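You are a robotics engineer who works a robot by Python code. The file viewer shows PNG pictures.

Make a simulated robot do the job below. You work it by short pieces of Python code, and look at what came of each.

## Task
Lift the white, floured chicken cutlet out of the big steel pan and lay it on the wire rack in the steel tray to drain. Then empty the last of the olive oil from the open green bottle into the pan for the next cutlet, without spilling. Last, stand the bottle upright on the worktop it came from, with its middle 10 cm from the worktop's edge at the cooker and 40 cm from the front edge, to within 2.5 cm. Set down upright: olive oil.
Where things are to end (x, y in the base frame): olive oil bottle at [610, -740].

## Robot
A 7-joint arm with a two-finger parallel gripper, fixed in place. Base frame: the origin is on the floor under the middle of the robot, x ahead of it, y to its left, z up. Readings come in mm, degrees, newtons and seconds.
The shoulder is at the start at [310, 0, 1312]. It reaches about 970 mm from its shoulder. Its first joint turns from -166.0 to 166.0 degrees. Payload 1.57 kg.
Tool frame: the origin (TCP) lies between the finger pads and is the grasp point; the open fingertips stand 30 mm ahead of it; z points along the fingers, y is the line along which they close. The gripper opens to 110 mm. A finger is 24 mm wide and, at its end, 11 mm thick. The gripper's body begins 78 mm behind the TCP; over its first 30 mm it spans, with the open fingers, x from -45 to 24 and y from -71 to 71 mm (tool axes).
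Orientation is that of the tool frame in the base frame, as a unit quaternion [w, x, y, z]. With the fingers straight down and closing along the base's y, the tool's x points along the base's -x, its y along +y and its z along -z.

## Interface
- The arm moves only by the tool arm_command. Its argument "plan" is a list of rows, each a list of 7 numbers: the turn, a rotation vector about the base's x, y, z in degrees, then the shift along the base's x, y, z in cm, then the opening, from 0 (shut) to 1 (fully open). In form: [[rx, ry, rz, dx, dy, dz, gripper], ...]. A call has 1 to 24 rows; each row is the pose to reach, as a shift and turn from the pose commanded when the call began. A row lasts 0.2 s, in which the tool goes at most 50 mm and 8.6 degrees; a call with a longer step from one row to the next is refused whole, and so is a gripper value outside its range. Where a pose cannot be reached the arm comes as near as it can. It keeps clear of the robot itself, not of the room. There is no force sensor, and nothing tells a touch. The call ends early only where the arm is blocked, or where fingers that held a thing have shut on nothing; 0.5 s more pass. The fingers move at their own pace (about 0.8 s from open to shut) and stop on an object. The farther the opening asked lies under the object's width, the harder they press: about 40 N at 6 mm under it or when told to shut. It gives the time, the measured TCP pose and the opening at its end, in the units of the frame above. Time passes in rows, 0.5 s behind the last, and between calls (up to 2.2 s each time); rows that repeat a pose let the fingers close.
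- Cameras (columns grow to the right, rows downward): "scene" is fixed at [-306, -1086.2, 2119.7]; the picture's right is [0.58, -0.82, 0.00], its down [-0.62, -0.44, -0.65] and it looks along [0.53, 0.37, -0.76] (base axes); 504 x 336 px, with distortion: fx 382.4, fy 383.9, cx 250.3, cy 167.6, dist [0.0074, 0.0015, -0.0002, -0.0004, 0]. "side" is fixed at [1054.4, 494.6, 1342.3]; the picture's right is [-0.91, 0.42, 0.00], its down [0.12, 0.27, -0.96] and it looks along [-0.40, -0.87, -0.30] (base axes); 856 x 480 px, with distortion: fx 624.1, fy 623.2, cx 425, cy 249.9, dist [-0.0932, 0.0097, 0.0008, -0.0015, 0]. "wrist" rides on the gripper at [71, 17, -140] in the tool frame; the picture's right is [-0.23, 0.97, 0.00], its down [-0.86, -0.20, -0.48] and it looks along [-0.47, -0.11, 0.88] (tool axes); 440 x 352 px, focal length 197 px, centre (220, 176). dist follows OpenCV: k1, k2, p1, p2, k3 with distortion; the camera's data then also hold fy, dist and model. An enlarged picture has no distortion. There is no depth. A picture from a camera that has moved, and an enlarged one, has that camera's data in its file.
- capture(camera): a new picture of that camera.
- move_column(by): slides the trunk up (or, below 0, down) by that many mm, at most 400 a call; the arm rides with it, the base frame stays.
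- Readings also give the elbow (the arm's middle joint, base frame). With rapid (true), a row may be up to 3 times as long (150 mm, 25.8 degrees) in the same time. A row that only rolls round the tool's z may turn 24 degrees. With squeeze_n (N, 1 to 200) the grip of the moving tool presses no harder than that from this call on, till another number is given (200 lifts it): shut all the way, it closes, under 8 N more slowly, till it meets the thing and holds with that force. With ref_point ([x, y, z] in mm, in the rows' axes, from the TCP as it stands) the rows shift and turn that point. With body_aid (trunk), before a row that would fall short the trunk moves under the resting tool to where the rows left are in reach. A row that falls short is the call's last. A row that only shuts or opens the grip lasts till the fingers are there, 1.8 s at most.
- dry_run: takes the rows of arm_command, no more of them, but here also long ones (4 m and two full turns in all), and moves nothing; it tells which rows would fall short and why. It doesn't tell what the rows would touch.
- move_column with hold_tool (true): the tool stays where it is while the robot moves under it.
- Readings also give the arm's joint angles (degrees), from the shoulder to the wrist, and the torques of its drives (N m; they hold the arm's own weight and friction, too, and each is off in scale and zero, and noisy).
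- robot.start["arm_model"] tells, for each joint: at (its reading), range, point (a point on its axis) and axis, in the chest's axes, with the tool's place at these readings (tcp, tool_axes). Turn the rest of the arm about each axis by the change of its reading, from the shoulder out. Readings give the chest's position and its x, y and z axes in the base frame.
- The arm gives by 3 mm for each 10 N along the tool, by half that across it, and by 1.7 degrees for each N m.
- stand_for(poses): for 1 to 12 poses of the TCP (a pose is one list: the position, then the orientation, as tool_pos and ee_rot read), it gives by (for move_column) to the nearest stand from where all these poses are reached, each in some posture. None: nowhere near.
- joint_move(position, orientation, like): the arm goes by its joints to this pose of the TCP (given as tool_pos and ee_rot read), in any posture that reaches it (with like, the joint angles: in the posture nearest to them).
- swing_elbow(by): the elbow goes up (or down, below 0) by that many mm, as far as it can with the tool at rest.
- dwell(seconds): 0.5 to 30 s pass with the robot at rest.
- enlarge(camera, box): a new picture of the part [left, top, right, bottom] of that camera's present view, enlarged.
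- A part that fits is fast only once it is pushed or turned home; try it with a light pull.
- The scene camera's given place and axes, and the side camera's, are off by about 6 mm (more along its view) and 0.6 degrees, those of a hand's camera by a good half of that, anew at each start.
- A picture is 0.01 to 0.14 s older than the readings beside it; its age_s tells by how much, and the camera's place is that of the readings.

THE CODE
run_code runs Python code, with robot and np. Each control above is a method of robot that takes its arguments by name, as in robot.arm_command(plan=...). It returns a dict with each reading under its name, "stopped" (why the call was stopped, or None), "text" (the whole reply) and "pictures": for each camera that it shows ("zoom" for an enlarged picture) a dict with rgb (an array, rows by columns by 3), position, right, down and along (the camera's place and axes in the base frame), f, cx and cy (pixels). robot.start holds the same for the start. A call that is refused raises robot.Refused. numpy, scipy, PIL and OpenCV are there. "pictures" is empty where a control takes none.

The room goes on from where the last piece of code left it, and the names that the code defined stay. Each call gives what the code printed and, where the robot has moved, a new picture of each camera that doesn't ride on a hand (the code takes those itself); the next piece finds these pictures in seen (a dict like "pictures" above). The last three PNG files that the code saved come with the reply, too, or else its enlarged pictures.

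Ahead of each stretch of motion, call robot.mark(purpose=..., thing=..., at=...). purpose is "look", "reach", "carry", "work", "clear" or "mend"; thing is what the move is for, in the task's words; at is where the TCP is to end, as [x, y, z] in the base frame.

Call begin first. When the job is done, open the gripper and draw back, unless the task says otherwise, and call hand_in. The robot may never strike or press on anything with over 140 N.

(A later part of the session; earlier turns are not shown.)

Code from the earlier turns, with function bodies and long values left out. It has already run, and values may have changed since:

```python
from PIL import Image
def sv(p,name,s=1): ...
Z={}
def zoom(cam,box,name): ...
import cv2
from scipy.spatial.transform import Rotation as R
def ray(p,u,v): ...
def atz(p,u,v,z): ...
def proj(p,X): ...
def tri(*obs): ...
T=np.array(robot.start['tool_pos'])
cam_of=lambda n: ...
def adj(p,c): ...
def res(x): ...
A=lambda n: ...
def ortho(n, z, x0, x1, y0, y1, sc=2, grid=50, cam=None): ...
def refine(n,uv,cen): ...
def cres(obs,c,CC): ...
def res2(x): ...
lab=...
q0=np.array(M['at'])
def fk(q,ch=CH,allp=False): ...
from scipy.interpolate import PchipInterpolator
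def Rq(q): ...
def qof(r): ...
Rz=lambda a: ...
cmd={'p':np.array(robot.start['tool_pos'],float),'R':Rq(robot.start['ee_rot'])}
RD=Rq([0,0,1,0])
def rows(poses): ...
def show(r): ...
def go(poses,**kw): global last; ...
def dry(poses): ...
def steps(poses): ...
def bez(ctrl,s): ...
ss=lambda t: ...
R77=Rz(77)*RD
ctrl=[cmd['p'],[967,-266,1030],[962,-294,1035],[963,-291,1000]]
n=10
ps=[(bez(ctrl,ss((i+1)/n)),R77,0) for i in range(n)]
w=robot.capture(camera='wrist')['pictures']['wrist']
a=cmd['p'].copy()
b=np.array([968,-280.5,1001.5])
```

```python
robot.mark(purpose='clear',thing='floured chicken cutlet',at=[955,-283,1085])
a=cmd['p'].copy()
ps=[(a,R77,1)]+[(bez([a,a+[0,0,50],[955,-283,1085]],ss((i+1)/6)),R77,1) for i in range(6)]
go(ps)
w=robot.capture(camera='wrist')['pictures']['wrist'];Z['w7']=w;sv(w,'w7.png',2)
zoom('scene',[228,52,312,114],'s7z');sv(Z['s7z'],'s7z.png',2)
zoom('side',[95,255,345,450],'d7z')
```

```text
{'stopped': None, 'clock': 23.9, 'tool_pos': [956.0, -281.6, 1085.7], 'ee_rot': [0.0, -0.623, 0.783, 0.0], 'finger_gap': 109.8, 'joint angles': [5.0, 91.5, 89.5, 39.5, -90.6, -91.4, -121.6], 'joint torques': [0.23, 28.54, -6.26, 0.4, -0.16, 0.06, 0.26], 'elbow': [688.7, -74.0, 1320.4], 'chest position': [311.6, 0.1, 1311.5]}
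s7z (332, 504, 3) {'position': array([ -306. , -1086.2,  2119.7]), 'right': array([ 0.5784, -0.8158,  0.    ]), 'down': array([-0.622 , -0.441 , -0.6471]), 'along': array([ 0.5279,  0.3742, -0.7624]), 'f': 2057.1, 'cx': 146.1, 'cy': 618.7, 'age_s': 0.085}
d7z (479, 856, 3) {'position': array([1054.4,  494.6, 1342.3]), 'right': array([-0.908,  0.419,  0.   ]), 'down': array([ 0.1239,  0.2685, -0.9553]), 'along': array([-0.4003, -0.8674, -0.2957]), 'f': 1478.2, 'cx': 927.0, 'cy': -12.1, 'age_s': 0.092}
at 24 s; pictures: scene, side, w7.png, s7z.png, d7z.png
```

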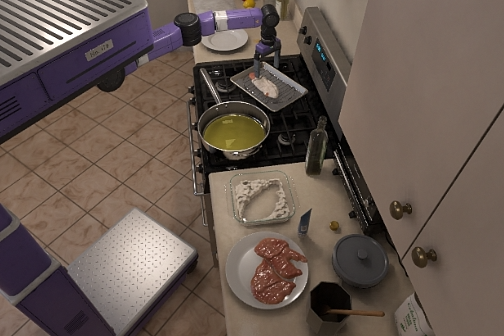

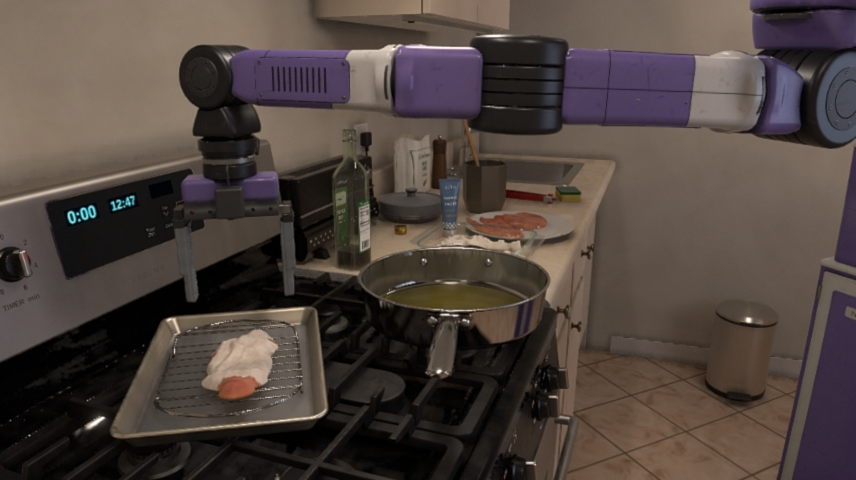

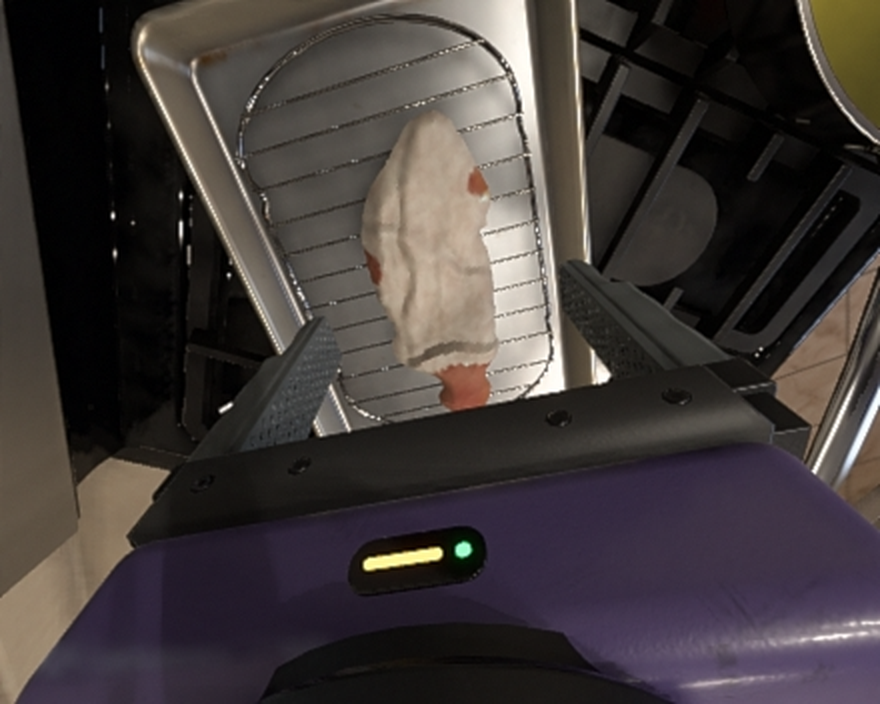

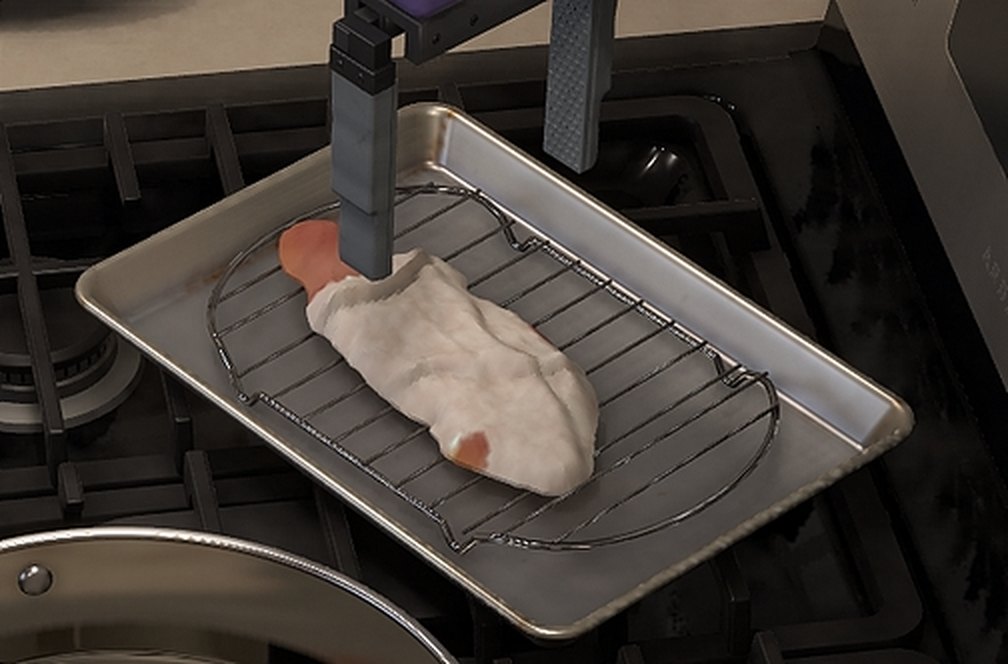

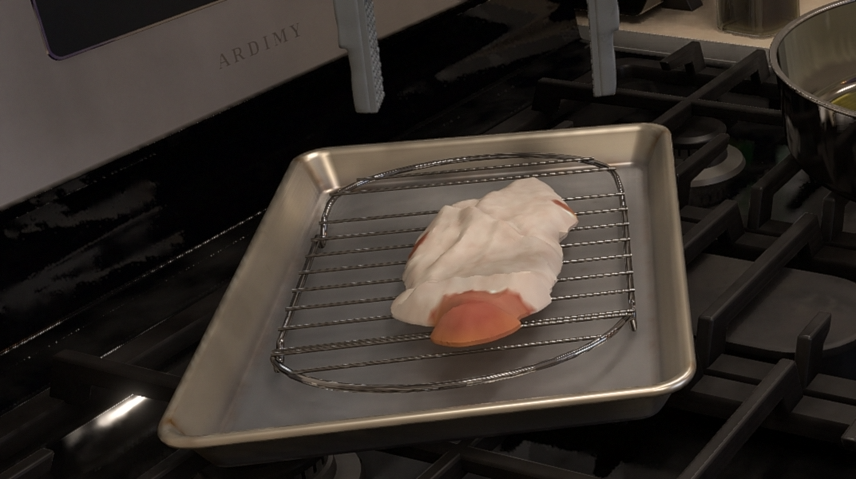

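```python
B0=np.array([663.3,-711.6,925.5]);HB=286.7;HG=140;PHI=20
def Rtool_b(phi):
    c,s_=np.cos(np.radians(phi)),np.sin(np.radians(phi))
    return R.from_matrix(np.array([[s_,0,c],[0,-1,0],[c,0,-s_]]).T)
RTB=Rtool_b(PHI);RB0=Rz(-53)
def ik(q,p,r,it=30):
    q=np.array(q,float)
    for _ in range(it):
        pp,Ro,P,Ax=fk(q,allp=True)
        e=np.r_[(p-pp)/300,(r*R.from_matrix(Ro).inv()).as_rotvec()]
        if np.linalg.norm(e)<1e-4:break
        J=np.vstack([np.cross(Ax,pp-P).T/300,Ax.T])
        q+=np.degrees(J.T@np.linalg.solve(J@J.T+1e-4*np.eye(6),e))
    return q
def Rpour(th,daz,al=45):
    d=np.radians(daz);return R.from_rotvec(np.radians(th)*np.array([-np.sin(d),np.cos(d),0]))*Rz(daz-al)
def slerp(a,b,s):return R.from_rotvec((b*a.inv()).as_rotvec()*s)*a
def box(x,y,z,n=4):return np.array(np.meshgrid(np.linspace(*x,n),np.linspace(*y,n),np.linspace(*z,n))).reshape(3,-1).T
def handpts(gap):return np.vstack([box((-12,12),(gap/2,gap/2+17),(-78,30)),box((-12,12),(-gap/2-17,-gap/2),(-78,30)),box((-45,26),(-72,72),(-135,-78),6),box((50,100),(-10,45),(-175,-125)),box((-50,50),(-50,50),(-290,-135),5)])
BP=np.array([[r*np.cos(a),r*np.sin(a),h] for h in np.r_[np.linspace(0,198,12),215,232,260,HB] for k,a in enumerate(np.arange(8)*np.pi/4) for r in [np.interp(h,[198,232],[37.5 if k%2 else 29.5,14])]])
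def clear(P):
    # distances to: pan rim/wall, toaster front plane, back panel plane, level 990 (dish), pan handle
    rr=np.hypot(P[:,0]-615,P[:,1]+349);rimd=np.hypot(rr-152,np.maximum(P[:,2]-1014,0)).min()
    dep=(P[:,0]-P[:,1])/2**.5
    toast=np.hypot(np.maximum(1040-dep,0),np.maximum(P[:,2]-1210,0)).min()
    return int(rimd),int(toast),int(P[:,2].min())
def sim(q,poses,held,gap,every=1):
    for i,(p,r,g) in enumerate(poses):
        q=ik(q,np.array(p),r);P=fk(q,allp=True)[2];H=r.apply(handpts(gap))+p
        rb=r*RTB.inv();Bp=rb.apply(BP-[0,0,HG])+p
        db=np.hypot(np.hypot(H[:,0]-B0[0],H[:,1]-B0[1]),np.maximum(H[:,2]-1212,0)).min()
        if i%every==every-1 or i==len(poses)-1:print(np.round(p).astype(int),q.round().astype(int),'el',P[3].round().astype(int),'wr',P[5].round().astype(int),'hand',clear(H),('bot',clear(Bp),int(np.degrees(np.arccos(min(1,rb.as_matrix()[2,2])))),(rb.apply([0,0,HB-HG])+p).round().astype(int).tolist()) if held else int(db))
    return q
RG_=RB0*RTB;PG=B0+[0,0,HG];zt=RG_.apply([0,0,1]);PRE=PG-95*zt
n=20
ctrl=[cmd['p'],[850,-320,1170],PRE-170*zt,PRE]
reach=[(bez(ctrl,ss((i+1)/n)),slerp(cmd['R'],RG_,ss((i+1)/(n-2))),1) for i in range(n)]
steps(reach)
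qa=sim(last['joint angles'],reach+[(PG,RG_,1)],False,110,2)
for daz in (70,90):
    print(daz)
    R80=Rpour(80,daz);dv=np.array([np.cos(np.radians(daz)),np.sin(np.radians(daz)),0]);MO=np.array([615,-349,0])-20*dv
    mz=PchipInterpolator([80,90,100,120,140],[1112,1086,1060,1030,1018])
    pp=lambda th:(MO+[0,0,mz(th)]-Rpour(th,daz).apply([0,0,HB-HG]),Rpour(th,daz)*RTB,0)
    carry=[(bez([PG,PG+[0,0,70],pp(80)[0]+[0,-60,40],pp(80)[0]],ss((i+1)/20)),slerp(RB0,R80,ss((i-2)/17))*RTB,0) for i in range(20)]
    qb=sim(qa,carry,True,59,3);qc=sim(qb,[pp(t) for t in range(85,141,5)],True,59,2)
    dry(reach[3::4]+[(PG,RG_,1)]+carry[3::4]+[pp(t) for t in (100,120,140)])
```

```text
n 20 mm [3, 9, 15, 22, 28, 35, 41, 46, 49, 50, 48, 44, 39, 33, 28, 23, 19, 15, 10, 4] deg [0.8, 2.1, 3.3, 4.4, 5.3, 5.9, 6.5, 6.8, 7.0, 7.0, 6.8, 6.5, 5.9, 5.3, 4.4, 3.3, 2.1, 0.8, 0.0, 0.0]
[ 946 -286 1092] [   2   91   88   47  -91  -90 -127] el [ 691  -48 1322] wr [ 943 -276 1335] hand (123, 97, 1060) 404
[ 915 -299 1108] [  -6   91   86   64  -92  -86 -140] el [ 694    3 1323] wr [ 906 -262 1348] hand (101, 112, 1072) 389
[ 861 -327 1127] [ -13   90   83   84  -90  -78 -159] el [ 690   52 1317] wr [ 838 -252 1357] hand (78, 132, 1087) 360
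[ 787 -370 1140] [ -17   88   82  104  -81  -69 -183] el [ 686   75 1305] wr [ 743 -257 1351] hand (90, 156, 1098) 313
[ 707 -428 1145] [ -13   85   84  119  -61  -66 -213] el [ 689   52 1286] wr [ 638 -282 1327] hand (99, 177, 1105) 237
[ 640 -491 1141] [  -3   80   87  125  -36  -73 -237] el [ 687  -16 1245] wr [ 545 -323 1288] hand (96, 185, 1105) 179
[ 601 -551 1129] [   8   73   90  122  -17  -79 -250] el [ 667  -87 1202] wr [ 484 -372 1244] hand (102, 177, 1099) 139
[ 593 -599 1115] [  15   69   91  114   -5  -79 -256] el [ 644 -131 1176] wr [ 461 -416 1207] hand (89, 153, 1090) 110
[ 603 -629 1103] [  19   68   91  107   -1  -75 -259] el [ 632 -151 1167] wr [ 465 -447 1186] hand (74, 126, 1081) 88
[ 610 -640 1098] [  20   68   91  104   -1  -73 -259] el [ 629 -156 1168] wr [ 472 -458 1181] hand (72, 114, 1076) 79
[ 663 -712 1066] [  28   69   89   82   -1  -58 -259] el [ 607 -199 1173] wr [ 526 -529 1149] hand (74, 25, 1043) 55
70
[ 662 -710 1077] [  28   69   88   83   -2  -59 -259] el [ 610 -198 1179] wr [ 525 -528 1160] hand (83, 31, 1055) ('bot', (176, 39, 937), 0, [662, -710, 1224])
[ 651 -693 1100] [  27   68   85   89   -3  -67 -263] el [ 611 -195 1175] wr [ 506 -519 1187] hand (92, 55, 1072) ('bot', (161, 58, 957), 7, [666, -683, 1246])
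[ 623 -649 1116] [  27   63   78   99   -2  -83 -276] el [ 598 -190 1145] wr [ 464 -495 1216] hand (83, 99, 1074) ('bot', (135, 107, 974), 24, [669, -610, 1249])
[ 588 -589 1115] [  29   55   69  109    1 -100 -293] el [ 572 -185 1101] wr [ 426 -459 1241] hand (80, 157, 1062) ('bot', (104, 163, 992), 45, [657, -509, 1217])
[ 566 -537 1103] [  31   46   61  117    2 -111 -310] el [ 540 -175 1061] wr [ 414 -424 1256] hand (42, 207, 1046) ('bot', (62, 191, 1010), 65, [633, -422, 1164])
[ 559 -509 1090] [  32   40   55  121    2 -115 -321] el [ 518 -165 1035] wr [ 422 -402 1260] hand (21, 229, 1035) ('bot', (40, 197, 1022), 77, [613, -376, 1122])
[ 559 -504 1087] [  32   39   53  122    2 -115 -324] el [ 513 -162 1030] wr [ 425 -398 1260] hand (17, 233, 1031) ('bot', (36, 196, 1025), 80, [608, -368, 1112])
[ 558 -506 1086] [  29   34   52  126    2 -107 -326] el [ 498 -139 1008] wr [ 435 -372 1247] hand (21, 233, 1030) ('bot', (35, 194, 1048), 90, [608, -368, 1086])
[ 559 -504 1085] [  25   28   52  129    2  -98 -328] el [ 476 -111  985] wr [ 445 -345 1230] hand (27, 235, 1030) ('bot', (30, 196, 1038), 99, [608, -368, 1060])
[ 561 -497 1092] [  22   21   51  133    1  -89 -329] el [450 -86 965] wr [ 455 -317 1216] hand (35, 240, 1039) ('bot', (35, 202, 1029), 110, [608, -368, 1042])
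[ 565 -487 1103] [  18   15   49  135   -3  -79 -329] el [419 -64 950] wr [ 465 -288 1202] hand (46, 246, 1054) ('bot', (42, 210, 1017), 119, [608, -368, 1030])
[ 570 -473 1117] [  13    9   47  138   -8  -70 -327] el [385 -46 939] wr [ 475 -261 1187] hand (61, 254, 1068) ('bot', (54, 223, 1011), 130, [608, -368, 1022])
[ 576 -456 1130] [  10    3   45  139  -15  -61 -325] el [349 -33 932] wr [ 485 -235 1171] hand (67, 263, 1058) ('bot', (66, 239, 1009), 140, [608, -368, 1018])
would fall short: row 10, 11, 12, 13, 14 (row 10: the arm would meet the robot's body; short by 22.0 mm and 11.0 degrees; another posture of the arm reaches the last pose; with body_aid the robot looks for a place from which the rows are in reach)
90
[ 663 -710 1077] [  28   69   88   83   -2  -59 -259] el [ 610 -198 1179] wr [ 525 -528 1160] hand (84, 30, 1055) ('bot', (176, 39, 937), 0, [663, -710, 1224])
[ 658 -694 1100] [  27   68   85   88   -1  -67 -264] el [ 608 -197 1172] wr [ 508 -522 1182] hand (90, 50, 1073) ('bot', (165, 54, 957), 7, [671, -681, 1246])
[ 645 -653 1116] [  29   62   77   95    4  -84 -280] el [ 591 -198 1141] wr [ 470 -509 1204] hand (83, 79, 1075) ('bot', (142, 82, 976), 25, [683, -604, 1248])
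[ 629 -596 1115] [  32   55   67  101    9 -101 -299] el [ 562 -200 1104] wr [ 439 -493 1226] hand (79, 123, 1062) ('bot', (109, 104, 995), 47, [676, -500, 1215])
[ 618 -546 1103] [  36   48   57  106   11 -113 -317] el [ 534 -200 1074] wr [ 436 -476 1247] hand (44, 162, 1046) ('bot', (64, 115, 1013), 66, [648, -416, 1162])
[ 615 -519 1090] [  38   44   49  108   11 -118 -330] el [ 516 -197 1056] wr [ 449 -463 1258] hand (21, 185, 1035) ('bot', (40, 118, 1023), 77, [622, -375, 1121])
[ 615 -513 1087] [  39   43   47  108   10 -119 -333] el [ 512 -196 1052] wr [ 454 -460 1260] hand (17, 189, 1031) ('bot', (36, 118, 1025), 80, [615, -369, 1112])
[ 615 -516 1086] [  36   39   47  113   12 -111 -337] el [ 503 -175 1030] wr [ 454 -433 1247] hand (21, 189, 1030) ('bot', (35, 114, 1048), 90, [615, -369, 1086])
[ 615 -513 1085] [  33   33   47  118   15 -103 -341] el [ 487 -149 1006] wr [ 454 -404 1230] hand (27, 193, 1030) ('bot', (30, 118, 1038), 99, [615, -369, 1060])
[ 615 -507 1092] [  30   27   47  123   17  -94 -344] el [ 468 -123  985] wr [ 454 -374 1216] hand (35, 200, 1039) ('bot', (35, 127, 1029), 110, [615, -369, 1042])
[ 615 -496 1103] [  27   21   48  128   18  -85 -347] el [444 -98 966] wr [ 454 -343 1202] hand (46, 211, 1054) ('bot', (42, 142, 1017), 119, [615, -369, 1030])
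[ 615 -481 1117] [  23   15   47  131   19  -75 -349] el [412 -73 950] wr [ 454 -314 1187] hand (61, 224, 1068) ('bot', (54, 162, 1011), 130, [615, -369, 1022])
[ 615 -463 1130] [  20    8   47  135   19  -63 -350] el [374 -51 937] wr [ 454 -286 1171] hand (67, 241, 1058) ('bot', (66, 188, 1009), 140, [615, -369, 1018])
would fall short: row 10, 11 (row 10: the arm would meet the robot's body; short by 20.0 mm and 12.0 degrees; another posture of the arm reaches the last pose; with body_aid the robot looks for a place from which the rows are in reach)
at 24 s; pictures: scene, side
```

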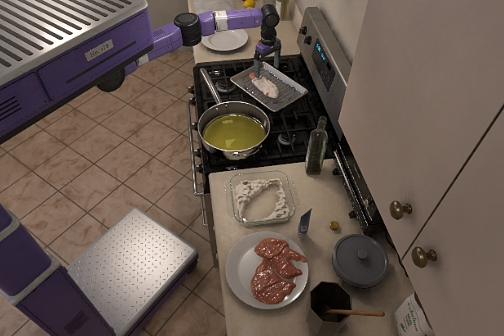

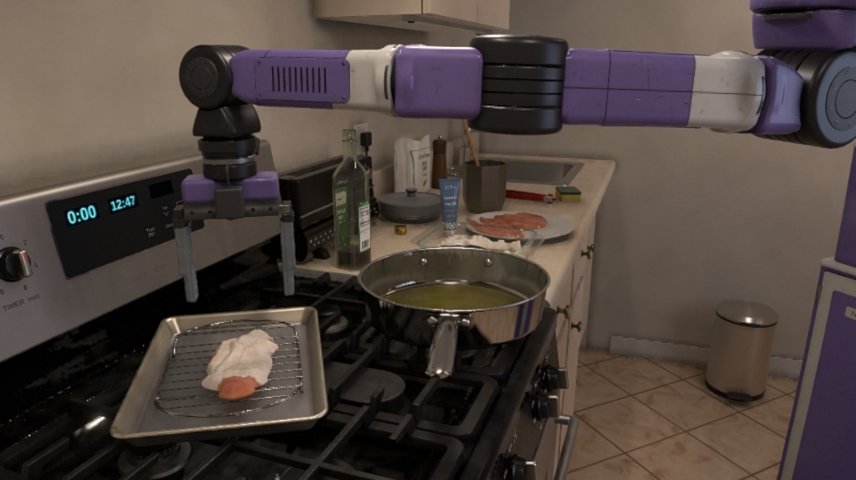

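```python
q=q0.copy()
for s_ in np.linspace(0,1,20): q=ik(q,bez([T,[580,-320,1230],[607,-351,1140],[607,-351,1025]],s_),RD)
print(q.round(1),'real [-2.5, 86.5, 93.9, 113.3, -85.3, -87.7, -111.0]')
q=np.array([-2.0, 83.0, 98.3, 111.5, -80.4, -84.9, -110.4])
for s_ in np.linspace(0,1,10): q=ik(q,np.array([607.5,-352,979+136*s_]),RD)
print(q.round(1),'real [-2.5, 93.0, 84.7, 112.9, -94.9, -93.6, -110.8]')
q=np.array([-2.5, 93.0, 84.7, 112.9, -94.9, -93.6, -110.8])
for s_ in np.linspace(0,1,20): q=ik(q,bez([[607.5,-352,1115],[700,-340,1150],[966,-275,1150],[966,-266,1058]],s_),Rz(77*s_)*RD)
print(q.round(1),'real [4.0, 88.8, 88.3, 38.5, -87.8, -89.8, -119.5]')
def ike(q,p,r,ez,it=60):
    q=np.array(q,float)
    for _ in range(it):
        pp,Ro,P,Ax=fk(q,allp=True)
        e=np.r_[(p-pp)/300,(r*R.from_matrix(Ro).inv()).as_rotvec(),(ez-P[3,2])/300]
        if np.linalg.norm(e)<1e-4:break
        J=np.vstack([np.cross(Ax,pp-P).T/300,Ax.T,np.r_[np.cross(Ax[:3],P[3]-P[:3])[:,2]/300,0,0,0,0]])
        d=np.degrees(J.T@np.linalg.solve(J@J.T+1e-4*np.eye(7),e));q+=d*min(1,8/abs(d).max())
    return q
for PHI in (20,30):
  RTB=Rtool_b(PHI)*Rz(180);HG=150;PG=B0+[0,0,HG]
  for ez in (1200,1300,1400):
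    qg=ike([28,69,89,82,-1,-58,-79],PG,RB0*RTB,ez);print('phi',PHI,'ez',ez,'grasp',qg.round())
    for daz,al in ((70,45),(70,65),(55,65),(55,90)):
        dv=np.array([np.cos(np.radians(daz)),np.sin(np.radians(daz)),0]);MO=np.array([615,-349,0])-20*dv
        q=qg;o=[]
        for th in (80,110,140):
            q=ike(q,MO+[0,0,mz(th)]-Rpour(th,daz,al).apply([0,0,HB-HG]),Rpour(th,daz,al)*RTB,ez);o.append(q.round().astype(int).tolist())
        print('   ',daz,al,o)
```

```text
[  -2.5   84.9   93.   113.   -84.2  -89.2 -110.7] real [-2.5, 86.5, 93.9, 113.3, -85.3, -87.7, -111.0]
[  -2.2   93.2   85.3  112.8  -94.8  -93.  -110.8] real [-2.5, 93.0, 84.7, 112.9, -94.9, -93.6, -110.8]
[   5.    89.    89.8   36.4  -89.2  -89.3 -118.4] real [4.0, 88.8, 88.3, 38.5, -87.8, -89.8, -119.5]
phi 20 ez 1200 grasp [ 28.  73.  93.  83.  -4. -59. -84.]
    70 45 [[16, 73, 87, 123, -31, -105, -184], [1, 74, 100, 134, -14, -80, -209], [-14, 75, 113, 139, 18, -61, -241]]
    70 65 [[17, 74, 100, 128, -9, -107, -185], [10, 75, 112, 132, 10, -96, -215], [1, 76, 121, 136, 32, -92, -244]]
    55 65 [[9, 74, 105, 137, -6, -96, -180], [0, 75, 116, 139, 15, -80, -211], [-10, 76, 124, 140, 39, -70, -245]]
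    55 90 [[11, 76, 124, 134, 29, -98, -184], [15, 77, 130, 129, 40, -103, -218], [12, 77, 132, 130, 49, -110, -245]]
phi 20 ez 1300 grasp [  32.   91.  115.   83.  -12.  -56. -107.]
    70 45 [[17, 89, 98, 123, -41, -94, -199], [5, 90, 109, 134, -15, -75, -227], [-5, 91, 122, 139, 22, -68, -262]]
    70 65 [[21, 90, 110, 128, -20, -102, -204], [18, 91, 121, 132, 1, -98, -235], [13, 92, 131, 136, 24, -103, -264]]
    55 65 [[15, 90, 113, 137, -12, -93, -198], [10, 91, 125, 139, 13, -85, -231], [3, 92, 133, 140, 38, -85, -263]]
    55 90 [[24, 92, 134, 134, 17, -106, -206], [32, 93, 143, 129, 23, -117, -242], [30, 93, 145, 130, 28, -127, -269]]
phi 20 ez 1400 grasp [  48.  108.  148.   83.  -20.  -48. -139.]
    70 45 [[21, 105, 109, 123, -49, -81, -212], [13, 106, 120, 134, -15, -70, -247], [7, 107, 135, 139, 24, -77, -283]]
    70 65 [[30, 106, 123, 128, -30, -94, -222], [31, 107, 136, 132, -9, -96, -258], [32, 108, 148, 136, 8, -110, -291]]
    55 65 [[24, 106, 124, 137, -17, -88, -218], [24, 108, 138, 139, 8, -89, -254], [23, 108, 151, 140, 30, -101, -286]]
    55 90 [[47, 108, 154, 134, -2, -111, -237], [78, 109, 183, 129, -27, -116, -302], [73, 109, 181, 131, -32, -127, -333]]
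phi 30 ez 1200 grasp [ 29.  72.  85.  80. -18. -62. -70.]
    70 45 [[9, 73, 89, 128, -31, -92, -183], [-5, 74, 105, 134, -5, -66, -212], [-16, 76, 120, 135, 37, -54, -254]]
    70 65 [[9, 74, 102, 131, -7, -94, -184], [3, 75, 117, 132, 20, -83, -218], [-1, 76, 127, 132, 46, -86, -251]]
    55 65 [[1, 74, 105, 139, -6, -80, -177], [-6, 76, 120, 137, 25, -64, -215], [-12, 76, 128, 134, 56, -64, -256]]
    55 90 [[2, 76, 124, 135, 31, -80, -183], [8, 77, 133, 128, 50, -90, -220], [9, 77, 136, 126, 60, -104, -248]]
phi 30 ez 1300 grasp [ 31.  90. 108.  80. -28. -54. -91.]
    70 45 [[10, 89, 99, 128, -37, -82, -198], [1, 91, 114, 134, -2, -65, -232], [-5, 92, 129, 135, 41, -68, -273]]
    70 65 [[14, 90, 111, 131, -14, -91, -202], [13, 92, 126, 132, 15, -89, -238], [13, 92, 138, 132, 37, -102, -268]]
    55 65 [[7, 90, 114, 139, -7, -78, -196], [5, 92, 129, 137, 27, -73, -235], [3, 93, 140, 134, 53, -84, -271]]
    55 90 [[15, 92, 134, 135, 26, -91, -202], [27, 93, 147, 128, 37, -109, -241], [31, 93, 152, 126, 38, -127, -270]]
phi 30 ez 1400 grasp [  43.  108.  138.   80.  -35.  -41. -118.]
    70 45 [[14, 105, 110, 128, -40, -71, -213], [10, 107, 126, 134, 2, -65, -255], [13, 108, 146, 135, 38, -84, -294]]
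    70 65 [[23, 106, 124, 131, -19, -85, -221], [29, 108, 142, 132, 6, -94, -262], [41, 109, 163, 132, 14, -117, -302]]
    55 65 [[16, 107, 125, 139, -7, -76, -216], [22, 108, 145, 137, 24, -84, -259], [34, 109, 165, 134, 37, -111, -297]]
    55 90 [[37, 108, 153, 135, 15, -102, -230], [61, 108, 175, 129, 3, -125, -282], [62, 107, 176, 129, -11, -141, -318]]
at 24 s; pictures: none, as the robot has not moved
```

```python
def mkpour(daz,al,dz=0,back=20):
    dv=np.array([np.cos(np.radians(daz)),np.sin(np.radians(daz)),0]);MO=np.array([615,-349,0])-back*dv
    return lambda th:(MO+[0,0,mz(th)+dz]-Rpour(th,daz,al).apply([0,0,HB-HG]),Rpour(th,daz,al)*RTB,0)
for PHI,ez,daz,al in ((20,1360,90,45),(25,1370,80,45),(25,1370,100,45)):
    HG=140;RTB=Rtool_b(PHI);RG_=RB0*RTB;PG=B0+[0,0,HG];zt=RG_.apply([0,0,1])
    qg=ike([32,91,115,83,-12,-56,73],PG,RG_,ez);print(PHI,ez,daz,al,qg.round())
    pp=mkpour(daz,al,5);R80=Rpour(80,daz,al)
    carry=[(bez([PG,PG+[0,0,70],pp(80)[0]+[0,-60,40],pp(80)[0]],ss((i+1)/20)),slerp(RB0,R80,ss((i-2)/17))*RTB,0) for i in range(20)]
    qb=sim(qg,carry,True,59,4);qc=sim(qb,[pp(t) for t in range(85,141,5)],True,59,3)
```

```text
20 1360 90 45 [ 41. 101. 135.  82. -17. -52.  53.]
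[ 662 -707 1085] [ 40 104 134  84 -18 -53  53] el [ 582 -263 1376] wr [ 523 -526 1168] hand (89, 33, 1062) ('bot', (173, 42, 944), 0, [664, -706, 1232])
[ 650 -670 1114] [ 37 104 126  92 -26 -68  40] el [ 592 -250 1383] wr [ 483 -514 1198] hand (87, 68, 1077) ('bot', (151, 73, 971), 18, [680, -634, 1253])
[ 629 -596 1119] [ 32  99 112 101 -35 -89  13] el [ 612 -231 1361] wr [ 439 -493 1230] hand (82, 123, 1066) ('bot', (112, 104, 998), 47, [676, -500, 1218])
[ 616 -534 1103] [  26   91  100  107  -42 -101  -14] el [ 637 -200 1315] wr [ 439 -471 1257] hand (38, 171, 1046) ('bot', (58, 117, 1022), 71, [638, -397, 1150])
[ 615 -513 1092] [  23   87   95  108  -44 -103  -25] el [ 647 -181 1288] wr [ 454 -460 1265] hand (22, 189, 1036) ('bot', (41, 118, 1030), 80, [615, -369, 1117])
[ 615 -515 1090] [ 17  84  96 116 -32 -98 -35] el [ 661 -149 1266] wr [ 454 -418 1244] hand (27, 191, 1034) ('bot', (36, 115, 1047), 95, [615, -369, 1077])
[ 615 -507 1097] [ 12  80  99 123 -18 -94 -45] el [ 670 -112 1242] wr [ 454 -374 1221] hand (39, 200, 1044) ('bot', (39, 127, 1034), 110, [615, -369, 1047])
[ 615 -489 1115] [  5  77 103 130  -2 -91 -53] el [ 675  -70 1217] wr [ 454 -329 1200] hand (58, 217, 1068) ('bot', (52, 151, 1019), 125, [615, -369, 1031])
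[ 615 -463 1135] [ -2  73 107 135  15 -88 -62] el [ 673  -26 1189] wr [ 454 -286 1176] hand (71, 241, 1063) ('bot', (70, 188, 1014), 140, [615, -369, 1023])
25 1370 80 45 [ 40. 103. 134.  81. -24. -48.  59.]
[ 661 -707 1085] [ 40 105 133  84 -26 -48  59] el [ 581 -261 1386] wr [ 527 -532 1188] hand (100, 34, 1060) ('bot', (173, 42, 944), 0, [663, -706, 1232])
[ 641 -669 1114] [ 35 107 124  93 -32 -61  44] el [ 595 -240 1401] wr [ 492 -511 1221] hand (95, 75, 1075) ('bot', (148, 83, 971), 18, [674, -638, 1253])
[ 608 -595 1119] [ 29 103 112 107 -38 -80  15] el [ 623 -210 1385] wr [ 447 -468 1249] hand (85, 138, 1065) ('bot', (110, 132, 997), 46, [667, -506, 1220])
[ 589 -532 1103] [ 21  95 102 116 -42 -90 -13] el [ 651 -173 1339] wr [ 438 -427 1262] hand (38, 193, 1047) ('bot', (58, 153, 1021), 70, [632, -400, 1151])
[ 586 -511 1092] [ 18  90  98 118 -42 -92 -24] el [ 662 -152 1310] wr [ 446 -411 1263] hand (22, 209, 1036) ('bot', (41, 154, 1030), 80, [612, -369, 1117])
[ 586 -513 1090] [ 12  86 100 124 -28 -87 -33] el [ 674 -116 1278] wr [ 453 -372 1236] hand (29, 210, 1034) ('bot', (36, 152, 1047), 95, [612, -369, 1077])
[ 588 -504 1097] [  5  80 103 130 -11 -82 -42] el [ 680  -72 1240] wr [ 460 -330 1209] hand (41, 218, 1045) ('bot', (39, 161, 1034), 109, [612, -369, 1047])
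[ 591 -487 1115] [ -2  74 106 134   5 -76 -49] el [ 676  -21 1200] wr [ 467 -289 1184] hand (60, 232, 1068) ('bot', (52, 181, 1019), 125, [612, -369, 1031])
[ 595 -462 1135] [-11  68 110 137  23 -69 -57] el [ 659   34 1155] wr [ 474 -252 1157] hand (66, 250, 1053) ('bot', (70, 212, 1014), 140, [612, -369, 1023])
25 1370 100 45 [ 40. 103. 134.  81. -24. -48.  59.]
[ 663 -707 1085] [ 40 105 133  83 -26 -49  59] el [ 582 -260 1385] wr [ 529 -532 1187] hand (99, 33, 1060) ('bot', (173, 41, 944), 0, [664, -706, 1232])
[ 658 -669 1114] [ 36 105 125  91 -30 -65  42] el [ 595 -245 1389] wr [ 495 -517 1211] hand (92, 62, 1076) ('bot', (153, 63, 971), 18, [685, -630, 1252])
[ 649 -595 1119] [ 31 100 112 100 -36 -87  11] el [ 618 -222 1364] wr [ 460 -495 1234] hand (81, 109, 1065) ('bot', (112, 79, 1000), 48, [684, -491, 1217])
[ 644 -532 1103] [ 24  92 100 104 -42 -99 -18] el [ 642 -191 1317] wr [ 464 -475 1255] hand (38, 155, 1047) ('bot', (58, 86, 1023), 71, [644, -393, 1149])
[ 644 -511 1092] [  21   87   95  106  -44 -102  -30] el [ 651 -174 1290] wr [ 477 -465 1263] hand (22, 174, 1036) ('bot', (41, 89, 1030), 80, [618, -369, 1117])
[ 644 -513 1090] [ 17  84  98 113 -30 -98 -41] el [ 662 -146 1270] wr [ 470 -426 1236] hand (29, 176, 1034) ('bot', (36, 86, 1047), 95, [618, -369, 1077])
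[ 642 -504 1097] [ 12  82 101 120 -15 -96 -51] el [ 670 -117 1249] wr [ 463 -384 1209] hand (41, 187, 1045) ('bot', (39, 99, 1034), 109, [618, -369, 1047])
[ 639 -487 1115] [  8  79 106 126   1 -96 -61] el [ 675  -86 1229] wr [ 456 -343 1184] hand (60, 207, 1068) ('bot', (52, 127, 1019), 125, [618, -369, 1031])
[ 635 -462 1135] [  3  76 111 131  18 -97 -70] el [ 675  -57 1209] wr [ 449 -306 1157] hand (66, 231, 1053) ('bot', (70, 167, 1014), 140, [618, -369, 1023])
at 24 s; pictures: none, as the robot has not moved
```

```python
PHI=20;HG=140;RTB=Rtool_b(PHI);RG_=RB0*RTB;PG=B0+[0,0,HG];zt=RG_.apply([0,0,1]);PRE=PG-115*zt
qpre=ike([41,101,135,82,-17,-52,53],PRE,RG_,1375);print(qpre.round(1),PRE)
qn=np.array(last['joint angles'])
for s_ in np.linspace(0,1,21):
    p,Ro,P,_=fk(qn+(qpre-qn)*s_,allp=True);H=handpts(110)@Ro.T+p
    db=(np.hypot(np.maximum(np.hypot(H[:,0]-B0[0],H[:,1]-B0[1])-np.interp(H[:,2],[1125,1158],[38,15]),0),np.maximum(H[:,2]-1212,0))).min()
    d=PRE-cmd['p'];off=np.linalg.norm(np.cross(p-cmd['p'],d))/np.linalg.norm(d)
    print(round(s_,2),p.round(),int(off),clear(H),int(db),P[5].round())
q=sim(qpre,[(PRE+(PG-PRE)*s_,RG_,1) for s_ in (.3,.6,1)],False,110)
```

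```text
[ 28.9 102.5 121.9 108.3 -14.6 -70.8  59.9] [ 598.26506932 -625.29573202 1104.83231648]
0.0 [ 955. -281. 1089.] 4 (132, 91, 1058) 395 [ 955. -281. 1332.]
0.05 [ 954. -296. 1089.] 9 (136, 80, 1055) 375 [ 936. -309. 1331.]
0.1 [ 952. -311. 1090.] 19 (144, 72, 1055) 350 [ 914. -337. 1329.]
0.15 [ 950. -328. 1093.] 29 (155, 61, 1058) 327 [ 892. -362. 1326.]
0.2 [ 947. -346. 1095.] 40 (167, 51, 1061) 312 [ 868. -385. 1322.]
0.25 [ 942. -365. 1099.] 51 (159, 45, 1058) 284 [ 843. -406. 1317.]
0.3 [ 935. -385. 1103.] 61 (149, 44, 1055) 260 [ 817. -425. 1311.]
0.35 [ 927. -406. 1106.] 71 (144, 45, 1051) 245 [ 791. -441. 1304.]
0.4 [ 917. -428. 1110.] 80 (142, 50, 1048) 217 [ 763. -455. 1297.]
0.45 [ 904. -450. 1114.] 88 (126, 56, 1045) 184 [ 736. -467. 1289.]
0.5 [ 889. -473. 1117.] 94 (113, 39, 1043) 165 [ 708. -476. 1280.]
0.55 [ 871. -495. 1120.] 98 (104, 23, 1043) 154 [ 681. -483. 1271.]
0.6 [ 850. -517. 1122.] 99 (97, 12, 1045) 140 [ 653. -487. 1261.]
0.65 [ 827. -538. 1123.] 98 (92, 9, 1045) 136 [ 626. -489. 1252.]
0.7 [ 801. -557. 1123.] 94 (88, 12, 1046) 106 [ 600. -489. 1242.]
0.75 [ 772. -575. 1122.] 87 (77, 22, 1049) 77 [ 574. -486. 1232.]
0.8 [ 741. -591. 1121.] 76 (69, 36, 1054) 67 [ 549. -481. 1222.]
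0.85 [ 708. -604. 1118.] 62 (65, 57, 1060) 16 [ 526. -474. 1213.]
0.9 [ 673. -614. 1114.] 45 (66, 83, 1067) 0 [ 503. -466. 1204.]
0.95 [ 636. -622. 1110.] 24 (70, 116, 1075) 11 [ 481. -455. 1196.]
1.0 [ 598. -625. 1105.] 0 (75, 132, 1083) 55 [ 461. -443. 1188.]
[ 618 -651 1093] [ 31 100 123 101 -14 -66  61] el [ 620 -220 1362] wr [ 480 -469 1176] hand (72, 100, 1071) 70
[ 637 -677 1081] [ 33  98 123  93 -14 -61  62] el [ 614 -231 1347] wr [ 500 -495 1164] hand (72, 68, 1059) 56
[ 663 -712 1066] [ 36  95 124  82 -14 -54  63] el [ 602 -248 1325] wr [ 526 -529 1149] hand (74, 25, 1043) 55
at 24 s; pictures: none, as the robot has not moved
```

```python
by=RB0.apply([0,1,0])
def dbot(H):return (np.hypot(np.maximum(np.hypot(H[:,0]-B0[0],H[:,1]-B0[1])-np.interp(H[:,2],[1125,1158],[38,15]),0),np.maximum(H[:,2]-1212,0))).min()
VIA=PG-205*zt+45*by
qv=ike(qpre,VIA,RG_,1425);print(qv.round(1),VIA)
for s_ in np.linspace(0,1,21):
    p,Ro,P,_=fk(qn+(qv-qn)*s_,allp=True);H=handpts(110)@Ro.T+p
    d=VIA-cmd['p'];off=np.linalg.norm(np.cross(p-cmd['p'],d))/np.linalg.norm(d)
    print(round(s_,2),p.round(),int(off),clear(H),int(dbot(H)),P[5].round())
inn=[(bez([VIA,PG-150*zt,PG-100*zt,PG],ss((i+1)/11)),RG_,1) for i in range(11)]
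qg=sim(qv,inn,False,110);print([int(dbot(r.apply(handpts(110))+p)) for p,r,g in inn])
daz,al=95,45;pp=mkpour(daz,al,5);R80=Rpour(80,daz,al)
carry=[(bez([PG,PG+[0,0,70],pp(80)[0]+[0,-60,40],pp(80)[0]],ss((i+1)/20)),slerp(RB0,R80,ss((i-2)/17))*RTB,0) for i in range(20)]
qb=sim(qg,carry,True,59,4);qc=sim(qb,[pp(t) for t in range(85,141,5)],True,59,3)
```

```text
[ 20.8 110.2 122.1 128.1 -14.1 -78.7  54.2] [ 583.306765   -530.67158538 1135.61412938]
0.0 [ 955. -281. 1089.] 4 (132, 91, 1058) 395 [ 955. -281. 1332.]
0.05 [ 953. -294. 1093.] 11 (137, 82, 1059) 375 [ 934. -309. 1335.]
0.1 [ 950. -308. 1099.] 21 (146, 76, 1063) 350 [ 910. -336. 1337.]
0.15 [ 946. -323. 1104.] 32 (158, 67, 1070) 328 [ 885. -360. 1337.]
0.2 [ 941. -339. 1111.] 44 (171, 60, 1075) 315 [ 859. -382. 1335.]
0.25 [ 935. -356. 1117.] 55 (171, 57, 1075) 289 [ 831. -400. 1332.]
0.3 [ 927. -373. 1123.] 66 (164, 59, 1074) 269 [ 803. -416. 1328.]
0.35 [ 917. -391. 1129.] 76 (161, 64, 1072) 257 [ 774. -430. 1322.]
0.4 [ 905. -409. 1135.] 85 (144, 72, 1071) 229 [ 745. -440. 1315.]
0.45 [ 890. -427. 1140.] 93 (129, 82, 1070) 203 [ 715. -447. 1308.]
0.5 [ 874. -445. 1145.] 99 (115, 69, 1070) 189 [ 686. -451. 1299.]
0.55 [ 854. -463. 1148.] 102 (104, 58, 1071) 187 [ 657. -452. 1290.]
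0.6 [ 832. -479. 1151.] 103 (97, 52, 1073) 179 [ 629. -451. 1281.]
0.65 [ 808. -494. 1152.] 102 (92, 53, 1074) 173 [ 602. -446. 1271.]
0.7 [ 781. -508. 1153.] 97 (86, 62, 1076) 145 [ 575. -439. 1262.]
0.75 [ 752. -519. 1152.] 89 (84, 77, 1080) 129 [ 550. -429. 1253.]
0.8 [ 721. -527. 1150.] 78 (82, 96, 1085) 112 [ 526. -417. 1244.]
0.85 [ 689. -533. 1147.] 64 (83, 121, 1091) 87 [ 504. -403. 1237.]
0.9 [ 654. -536. 1144.] 46 (87, 153, 1098) 82 [ 483. -386. 1230.]
0.95 [ 619. -535. 1140.] 24 (93, 189, 1106) 97 [ 464. -368. 1224.]
1.0 [ 583. -531. 1136.] 0 (100, 210, 1114) 128 [ 446. -348. 1219.]
[ 583 -535 1134] [ 21 110 122 127 -14 -78  54] el [ 639 -163 1423] wr [ 446 -353 1217] hand (99, 207, 1112) 157
[ 583 -548 1131] [ 23 109 122 125 -15 -78  55] el [ 636 -171 1418] wr [ 445 -366 1214] hand (99, 198, 1109) 148
[ 584 -565 1125] [ 25 108 122 121 -15 -77  55] el [ 633 -182 1411] wr [ 447 -383 1208] hand (95, 185, 1103) 135
[ 588 -586 1119] [ 26 107 123 117 -15 -75  56] el [ 629 -194 1402] wr [ 450 -403 1202] hand (89, 168, 1097) 120
[ 595 -608 1111] [ 28 105 123 112 -15 -72  57] el [ 625 -204 1392] wr [ 458 -425 1194] hand (81, 147, 1089) 103
[ 606 -630 1102] [ 30 104 124 107 -15 -69  58] el [ 620 -214 1381] wr [ 469 -447 1185] hand (73, 123, 1080) 84
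[ 620 -652 1092] [ 32 102 125 101 -15 -65  59] el [ 616 -224 1369] wr [ 483 -470 1175] hand (72, 98, 1070) 67
[ 635 -674 1083] [ 33 100 125  94 -14 -61  60] el [ 611 -233 1357] wr [ 498 -491 1166] hand (72, 72, 1061) 56
[ 649 -693 1074] [ 35  98 126  88 -14 -58  61] el [ 606 -242 1345] wr [ 512 -510 1157] hand (72, 49, 1052) 54
[ 659 -706 1068] [ 36  97 126  84 -14 -55  61] el [ 601 -249 1336] wr [ 522 -524 1151] hand (74, 32, 1046) 55
[ 663 -712 1066] [ 37  96 126  82 -14 -54  62] el [ 599 -252 1332] wr [ 526 -529 1149] hand (74, 25, 1043) 55
[123, 113, 98, 82, 65, 46, 29, 18, 16, 17, 17]
[ 662 -707 1085] [ 36  98 125  84 -16 -55  62] el [ 601 -247 1346] wr [ 523 -526 1168] hand (89, 33, 1062) ('bot', (173, 41, 944), 0, [664, -706, 1232])
[ 654 -670 1114] [ 33  97 117  92 -21 -72  48] el [ 611 -236 1342] wr [ 484 -516 1195] hand (86, 65, 1076) ('bot', (152, 68, 971), 18, [682, -632, 1253])
[ 639 -596 1119] [ 30  90 103  99 -27 -96  21] el [ 623 -222 1303] wr [ 443 -501 1226] hand (81, 116, 1066) ('bot', (112, 91, 999), 47, [680, -496, 1218])
[ 630 -534 1103] [  26   80   90  104  -31 -110   -5] el [ 632 -197 1246] wr [ 448 -483 1255] hand (38, 163, 1046) ('bot', (58, 101, 1023), 71, [641, -395, 1150])
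[ 629 -513 1092] [  24   75   84  105  -32 -113  -16] el [ 633 -182 1215] wr [ 464 -473 1265] hand (22, 181, 1036) ('bot', (41, 102, 1030), 80, [617, -369, 1117])
[ 629 -515 1090] [  18   71   86  113  -22 -107  -24] el [ 642 -149 1190] wr [ 460 -432 1244] hand (27, 183, 1034) ('bot', (36, 100, 1047), 95, [617, -369, 1077])
[ 629 -506 1097] [  12   67   90  121  -10 -101  -32] el [ 647 -111 1165] wr [ 456 -388 1221] hand (39, 193, 1044) ('bot', (39, 112, 1034), 110, [617, -369, 1047])
[ 627 -489 1115] [  5  64  94 128   4 -96 -41] el [ 646  -69 1141] wr [ 452 -343 1200] hand (58, 212, 1068) ('bot', (52, 139, 1019), 125, [617, -369, 1031])
[ 625 -463 1135] [ -2  60 100 133  19 -90 -49] el [ 639  -24 1115] wr [ 449 -301 1176] hand (71, 237, 1063) ('bot', (70, 177, 1014), 140, [617, -369, 1023])
at 24 s; pictures: none, as the robot has not moved
```

```python
qv=ike(qpre,VIA,RG_,1465);print(qv.round(1))
qg=sim(qv,inn,False,110,11);qb=sim(qg,carry,True,59,10);qc=sim(qb,[pp(t) for t in range(85,141,5)],True,59,6)
cl=[]
for s_ in np.linspace(0,1,41):
    p,Ro=fk(qn+(qv-qn)*s_);H=handpts(110)@Ro.T+p;cl.append([clear(H)[0],dbot(H),H[:,2].min()])
print(np.min(cl,0))
if np.min(cl,0)[1]>60 and fk(qc,allp=True)[2][3,2]>1190:
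    robot.mark(purpose='reach',thing='olive oil bottle',at=[float(x) for x in PG.round()])
    last=robot.joint_move(position=[float(x) for x in VIA],orientation=qof(RG_),like=[float(x) for x in qv]);show(last)
    cmd.update(p=VIA.copy(),R=RG_)
    w=robot.capture(camera='wrist')['pictures']['wrist'];Z['w8']=w
    im=cv2.resize(np.asarray(w['rgb']).astype('uint8'),None,fx=3,fy=3,interpolation=cv2.INTER_CUBIC)
    for u,v in proj(A('w8'),[l[0] for l in lab]):cv2.circle(im,(int(3*u+1),int(3*v+1)),3,(255,0,0),-1)
    Image.fromarray(im).save('w8.png')
```

```text
[ 26.3 117.2 129.7 128.1 -15.6 -76.3  44.8]
[ 663 -712 1066] [ 40 101 134  82 -16 -52  54] el [ 582 -266 1358] wr [ 526 -529 1149] hand (74, 25, 1043) 55
[ 646 -635 1120] [ 35 101 118  96 -29 -81  27] el [ 602 -243 1368] wr [ 459 -508 1210] hand (81, 87, 1074) ('bot', (135, 81, 985), 32, [687, -566, 1243])
[ 629 -513 1092] [  23   85   93  105  -43 -106  -25] el [ 644 -185 1276] wr [ 464 -473 1265] hand (22, 181, 1036) ('bot', (41, 102, 1030), 80, [617, -369, 1117])
[ 629 -506 1097] [ 13  79  98 121 -18 -98 -45] el [ 666 -120 1234] wr [ 456 -388 1221] hand (39, 193, 1044) ('bot', (39, 112, 1034), 110, [617, -369, 1047])
[ 625 -463 1135] [  1  73 107 133  14 -94 -63] el [ 671  -43 1190] wr [ 449 -301 1176] hand (71, 237, 1063) ('bot', (70, 177, 1014), 140, [617, -369, 1023])
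[  93.           79.57004806 1058.64712231]
{'stopped': None, 'clock': 28.0, 'tool_pos': [583.6, -530.4, 1135.4], 'ee_rot': [0.257, 0.732, -0.366, 0.514], 'finger_gap': 109.8, 'joint angles': [24.4, 115.2, 127.2, 128.3, -15.0, -77.3, 47.7], 'joint torques': [-0.2, 19.32, -6.69, -1.5, 0.9, -0.73, 0.14], 'elbow': [621.2, -173.5, 1454.5], 'chest position': [311.2, -0.3, 1311.9]}
at 28 s; pictures: scene, side, w8.png
```

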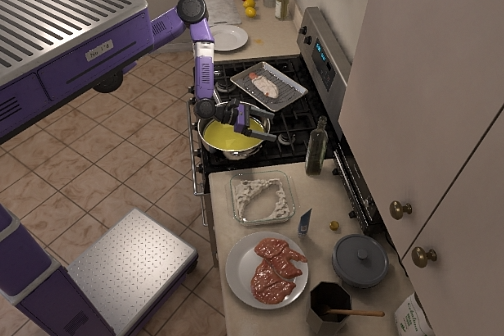

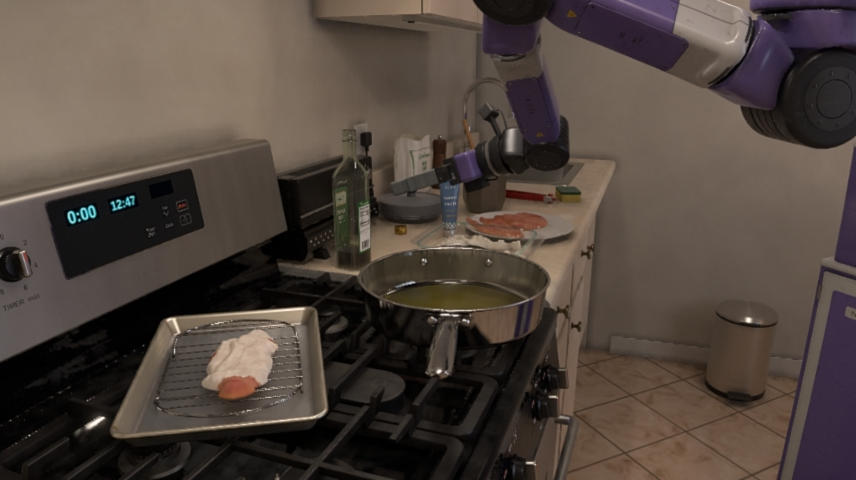

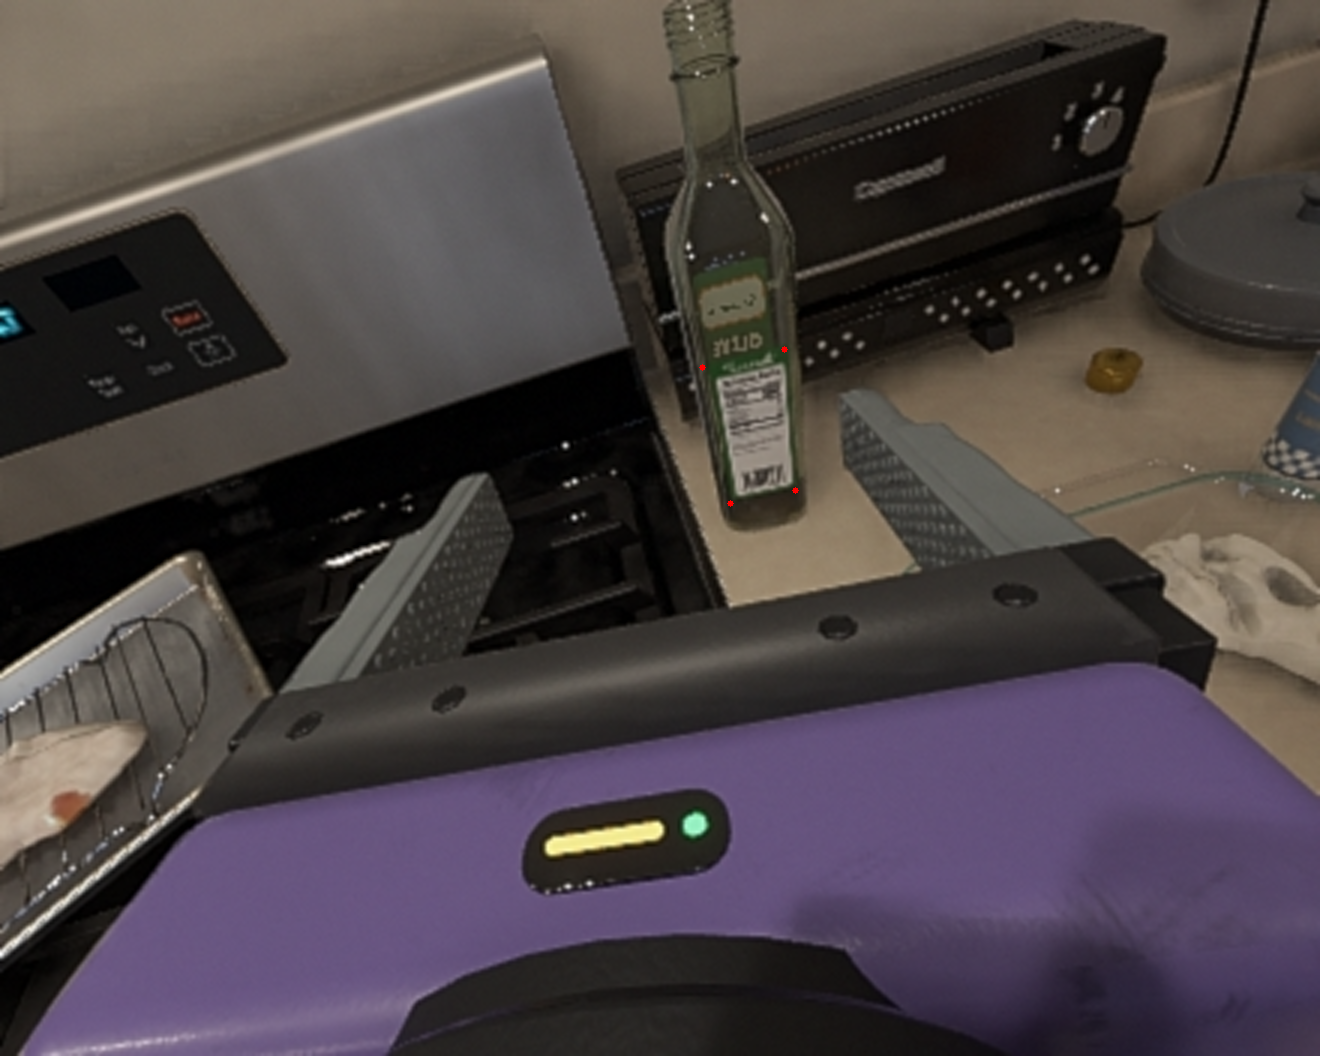

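```python
ps=[(p,r,1 if i<8 else .8) for i,(p,r,g) in enumerate(inn)]+[(PG,RG_,0)]
r=dry(ps[2::3]+carry[3::4]+[pp(t) for t in (100,120,140)])
if 'every row is in reach' in r['text']:
    go(ps,squeeze_n=40)
    w=robot.capture(camera='wrist')['pictures']['wrist'];Z['w9']=w;sv(w,'w9.png',2)
    zoom('side',[275,115,455,285],'d9z');zoom('scene',[270,108,378,182],'s9z');sv(Z['s9z'],'s9z.png',2)
```

```text
every row is in reach
{'stopped': None, 'clock': 31.6, 'tool_pos': [664.5, -712.1, 1066.2], 'ee_rot': [0.254, 0.734, -0.366, 0.513], 'finger_gap': 61.5, 'joint angles': [34.9, 94.2, 122.1, 81.8, -13.7, -54.6, 65.9], 'joint torques': [-0.23, 26.91, -8.06, -1.93, 1.03, -0.53, 0.09], 'elbow': [604.3, -244.3, 1317.3], 'chest position': [310.0, -0.6, 1310.8]}
d9z (479, 856, 3) {'position': array([1054.4,  494.6, 1342.3]), 'right': array([-0.908,  0.419,  0.   ]), 'down': array([ 0.1239,  0.2685, -0.9553]), 'along': array([-0.4003, -0.8674, -0.2957]), 'f': 1741.1, 'cx': 596.8, 'cy': 380.5, 'age_s': 0.126}
s9z (332, 504, 3) {'position': array([ -306. , -1086.2,  2119.7]), 'right': array([ 0.5784, -0.8158,  0.    ]), 'down': array([-0.622 , -0.441 , -0.6471]), 'along': array([ 0.5279,  0.3742, -0.7624]), 'f': 1720.7, 'cx': -79.7, 'cy': 267.1, 'age_s': 0.119}
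at 32 s; pictures: scene, side, w9.png, d9z.png, s9z.png
```

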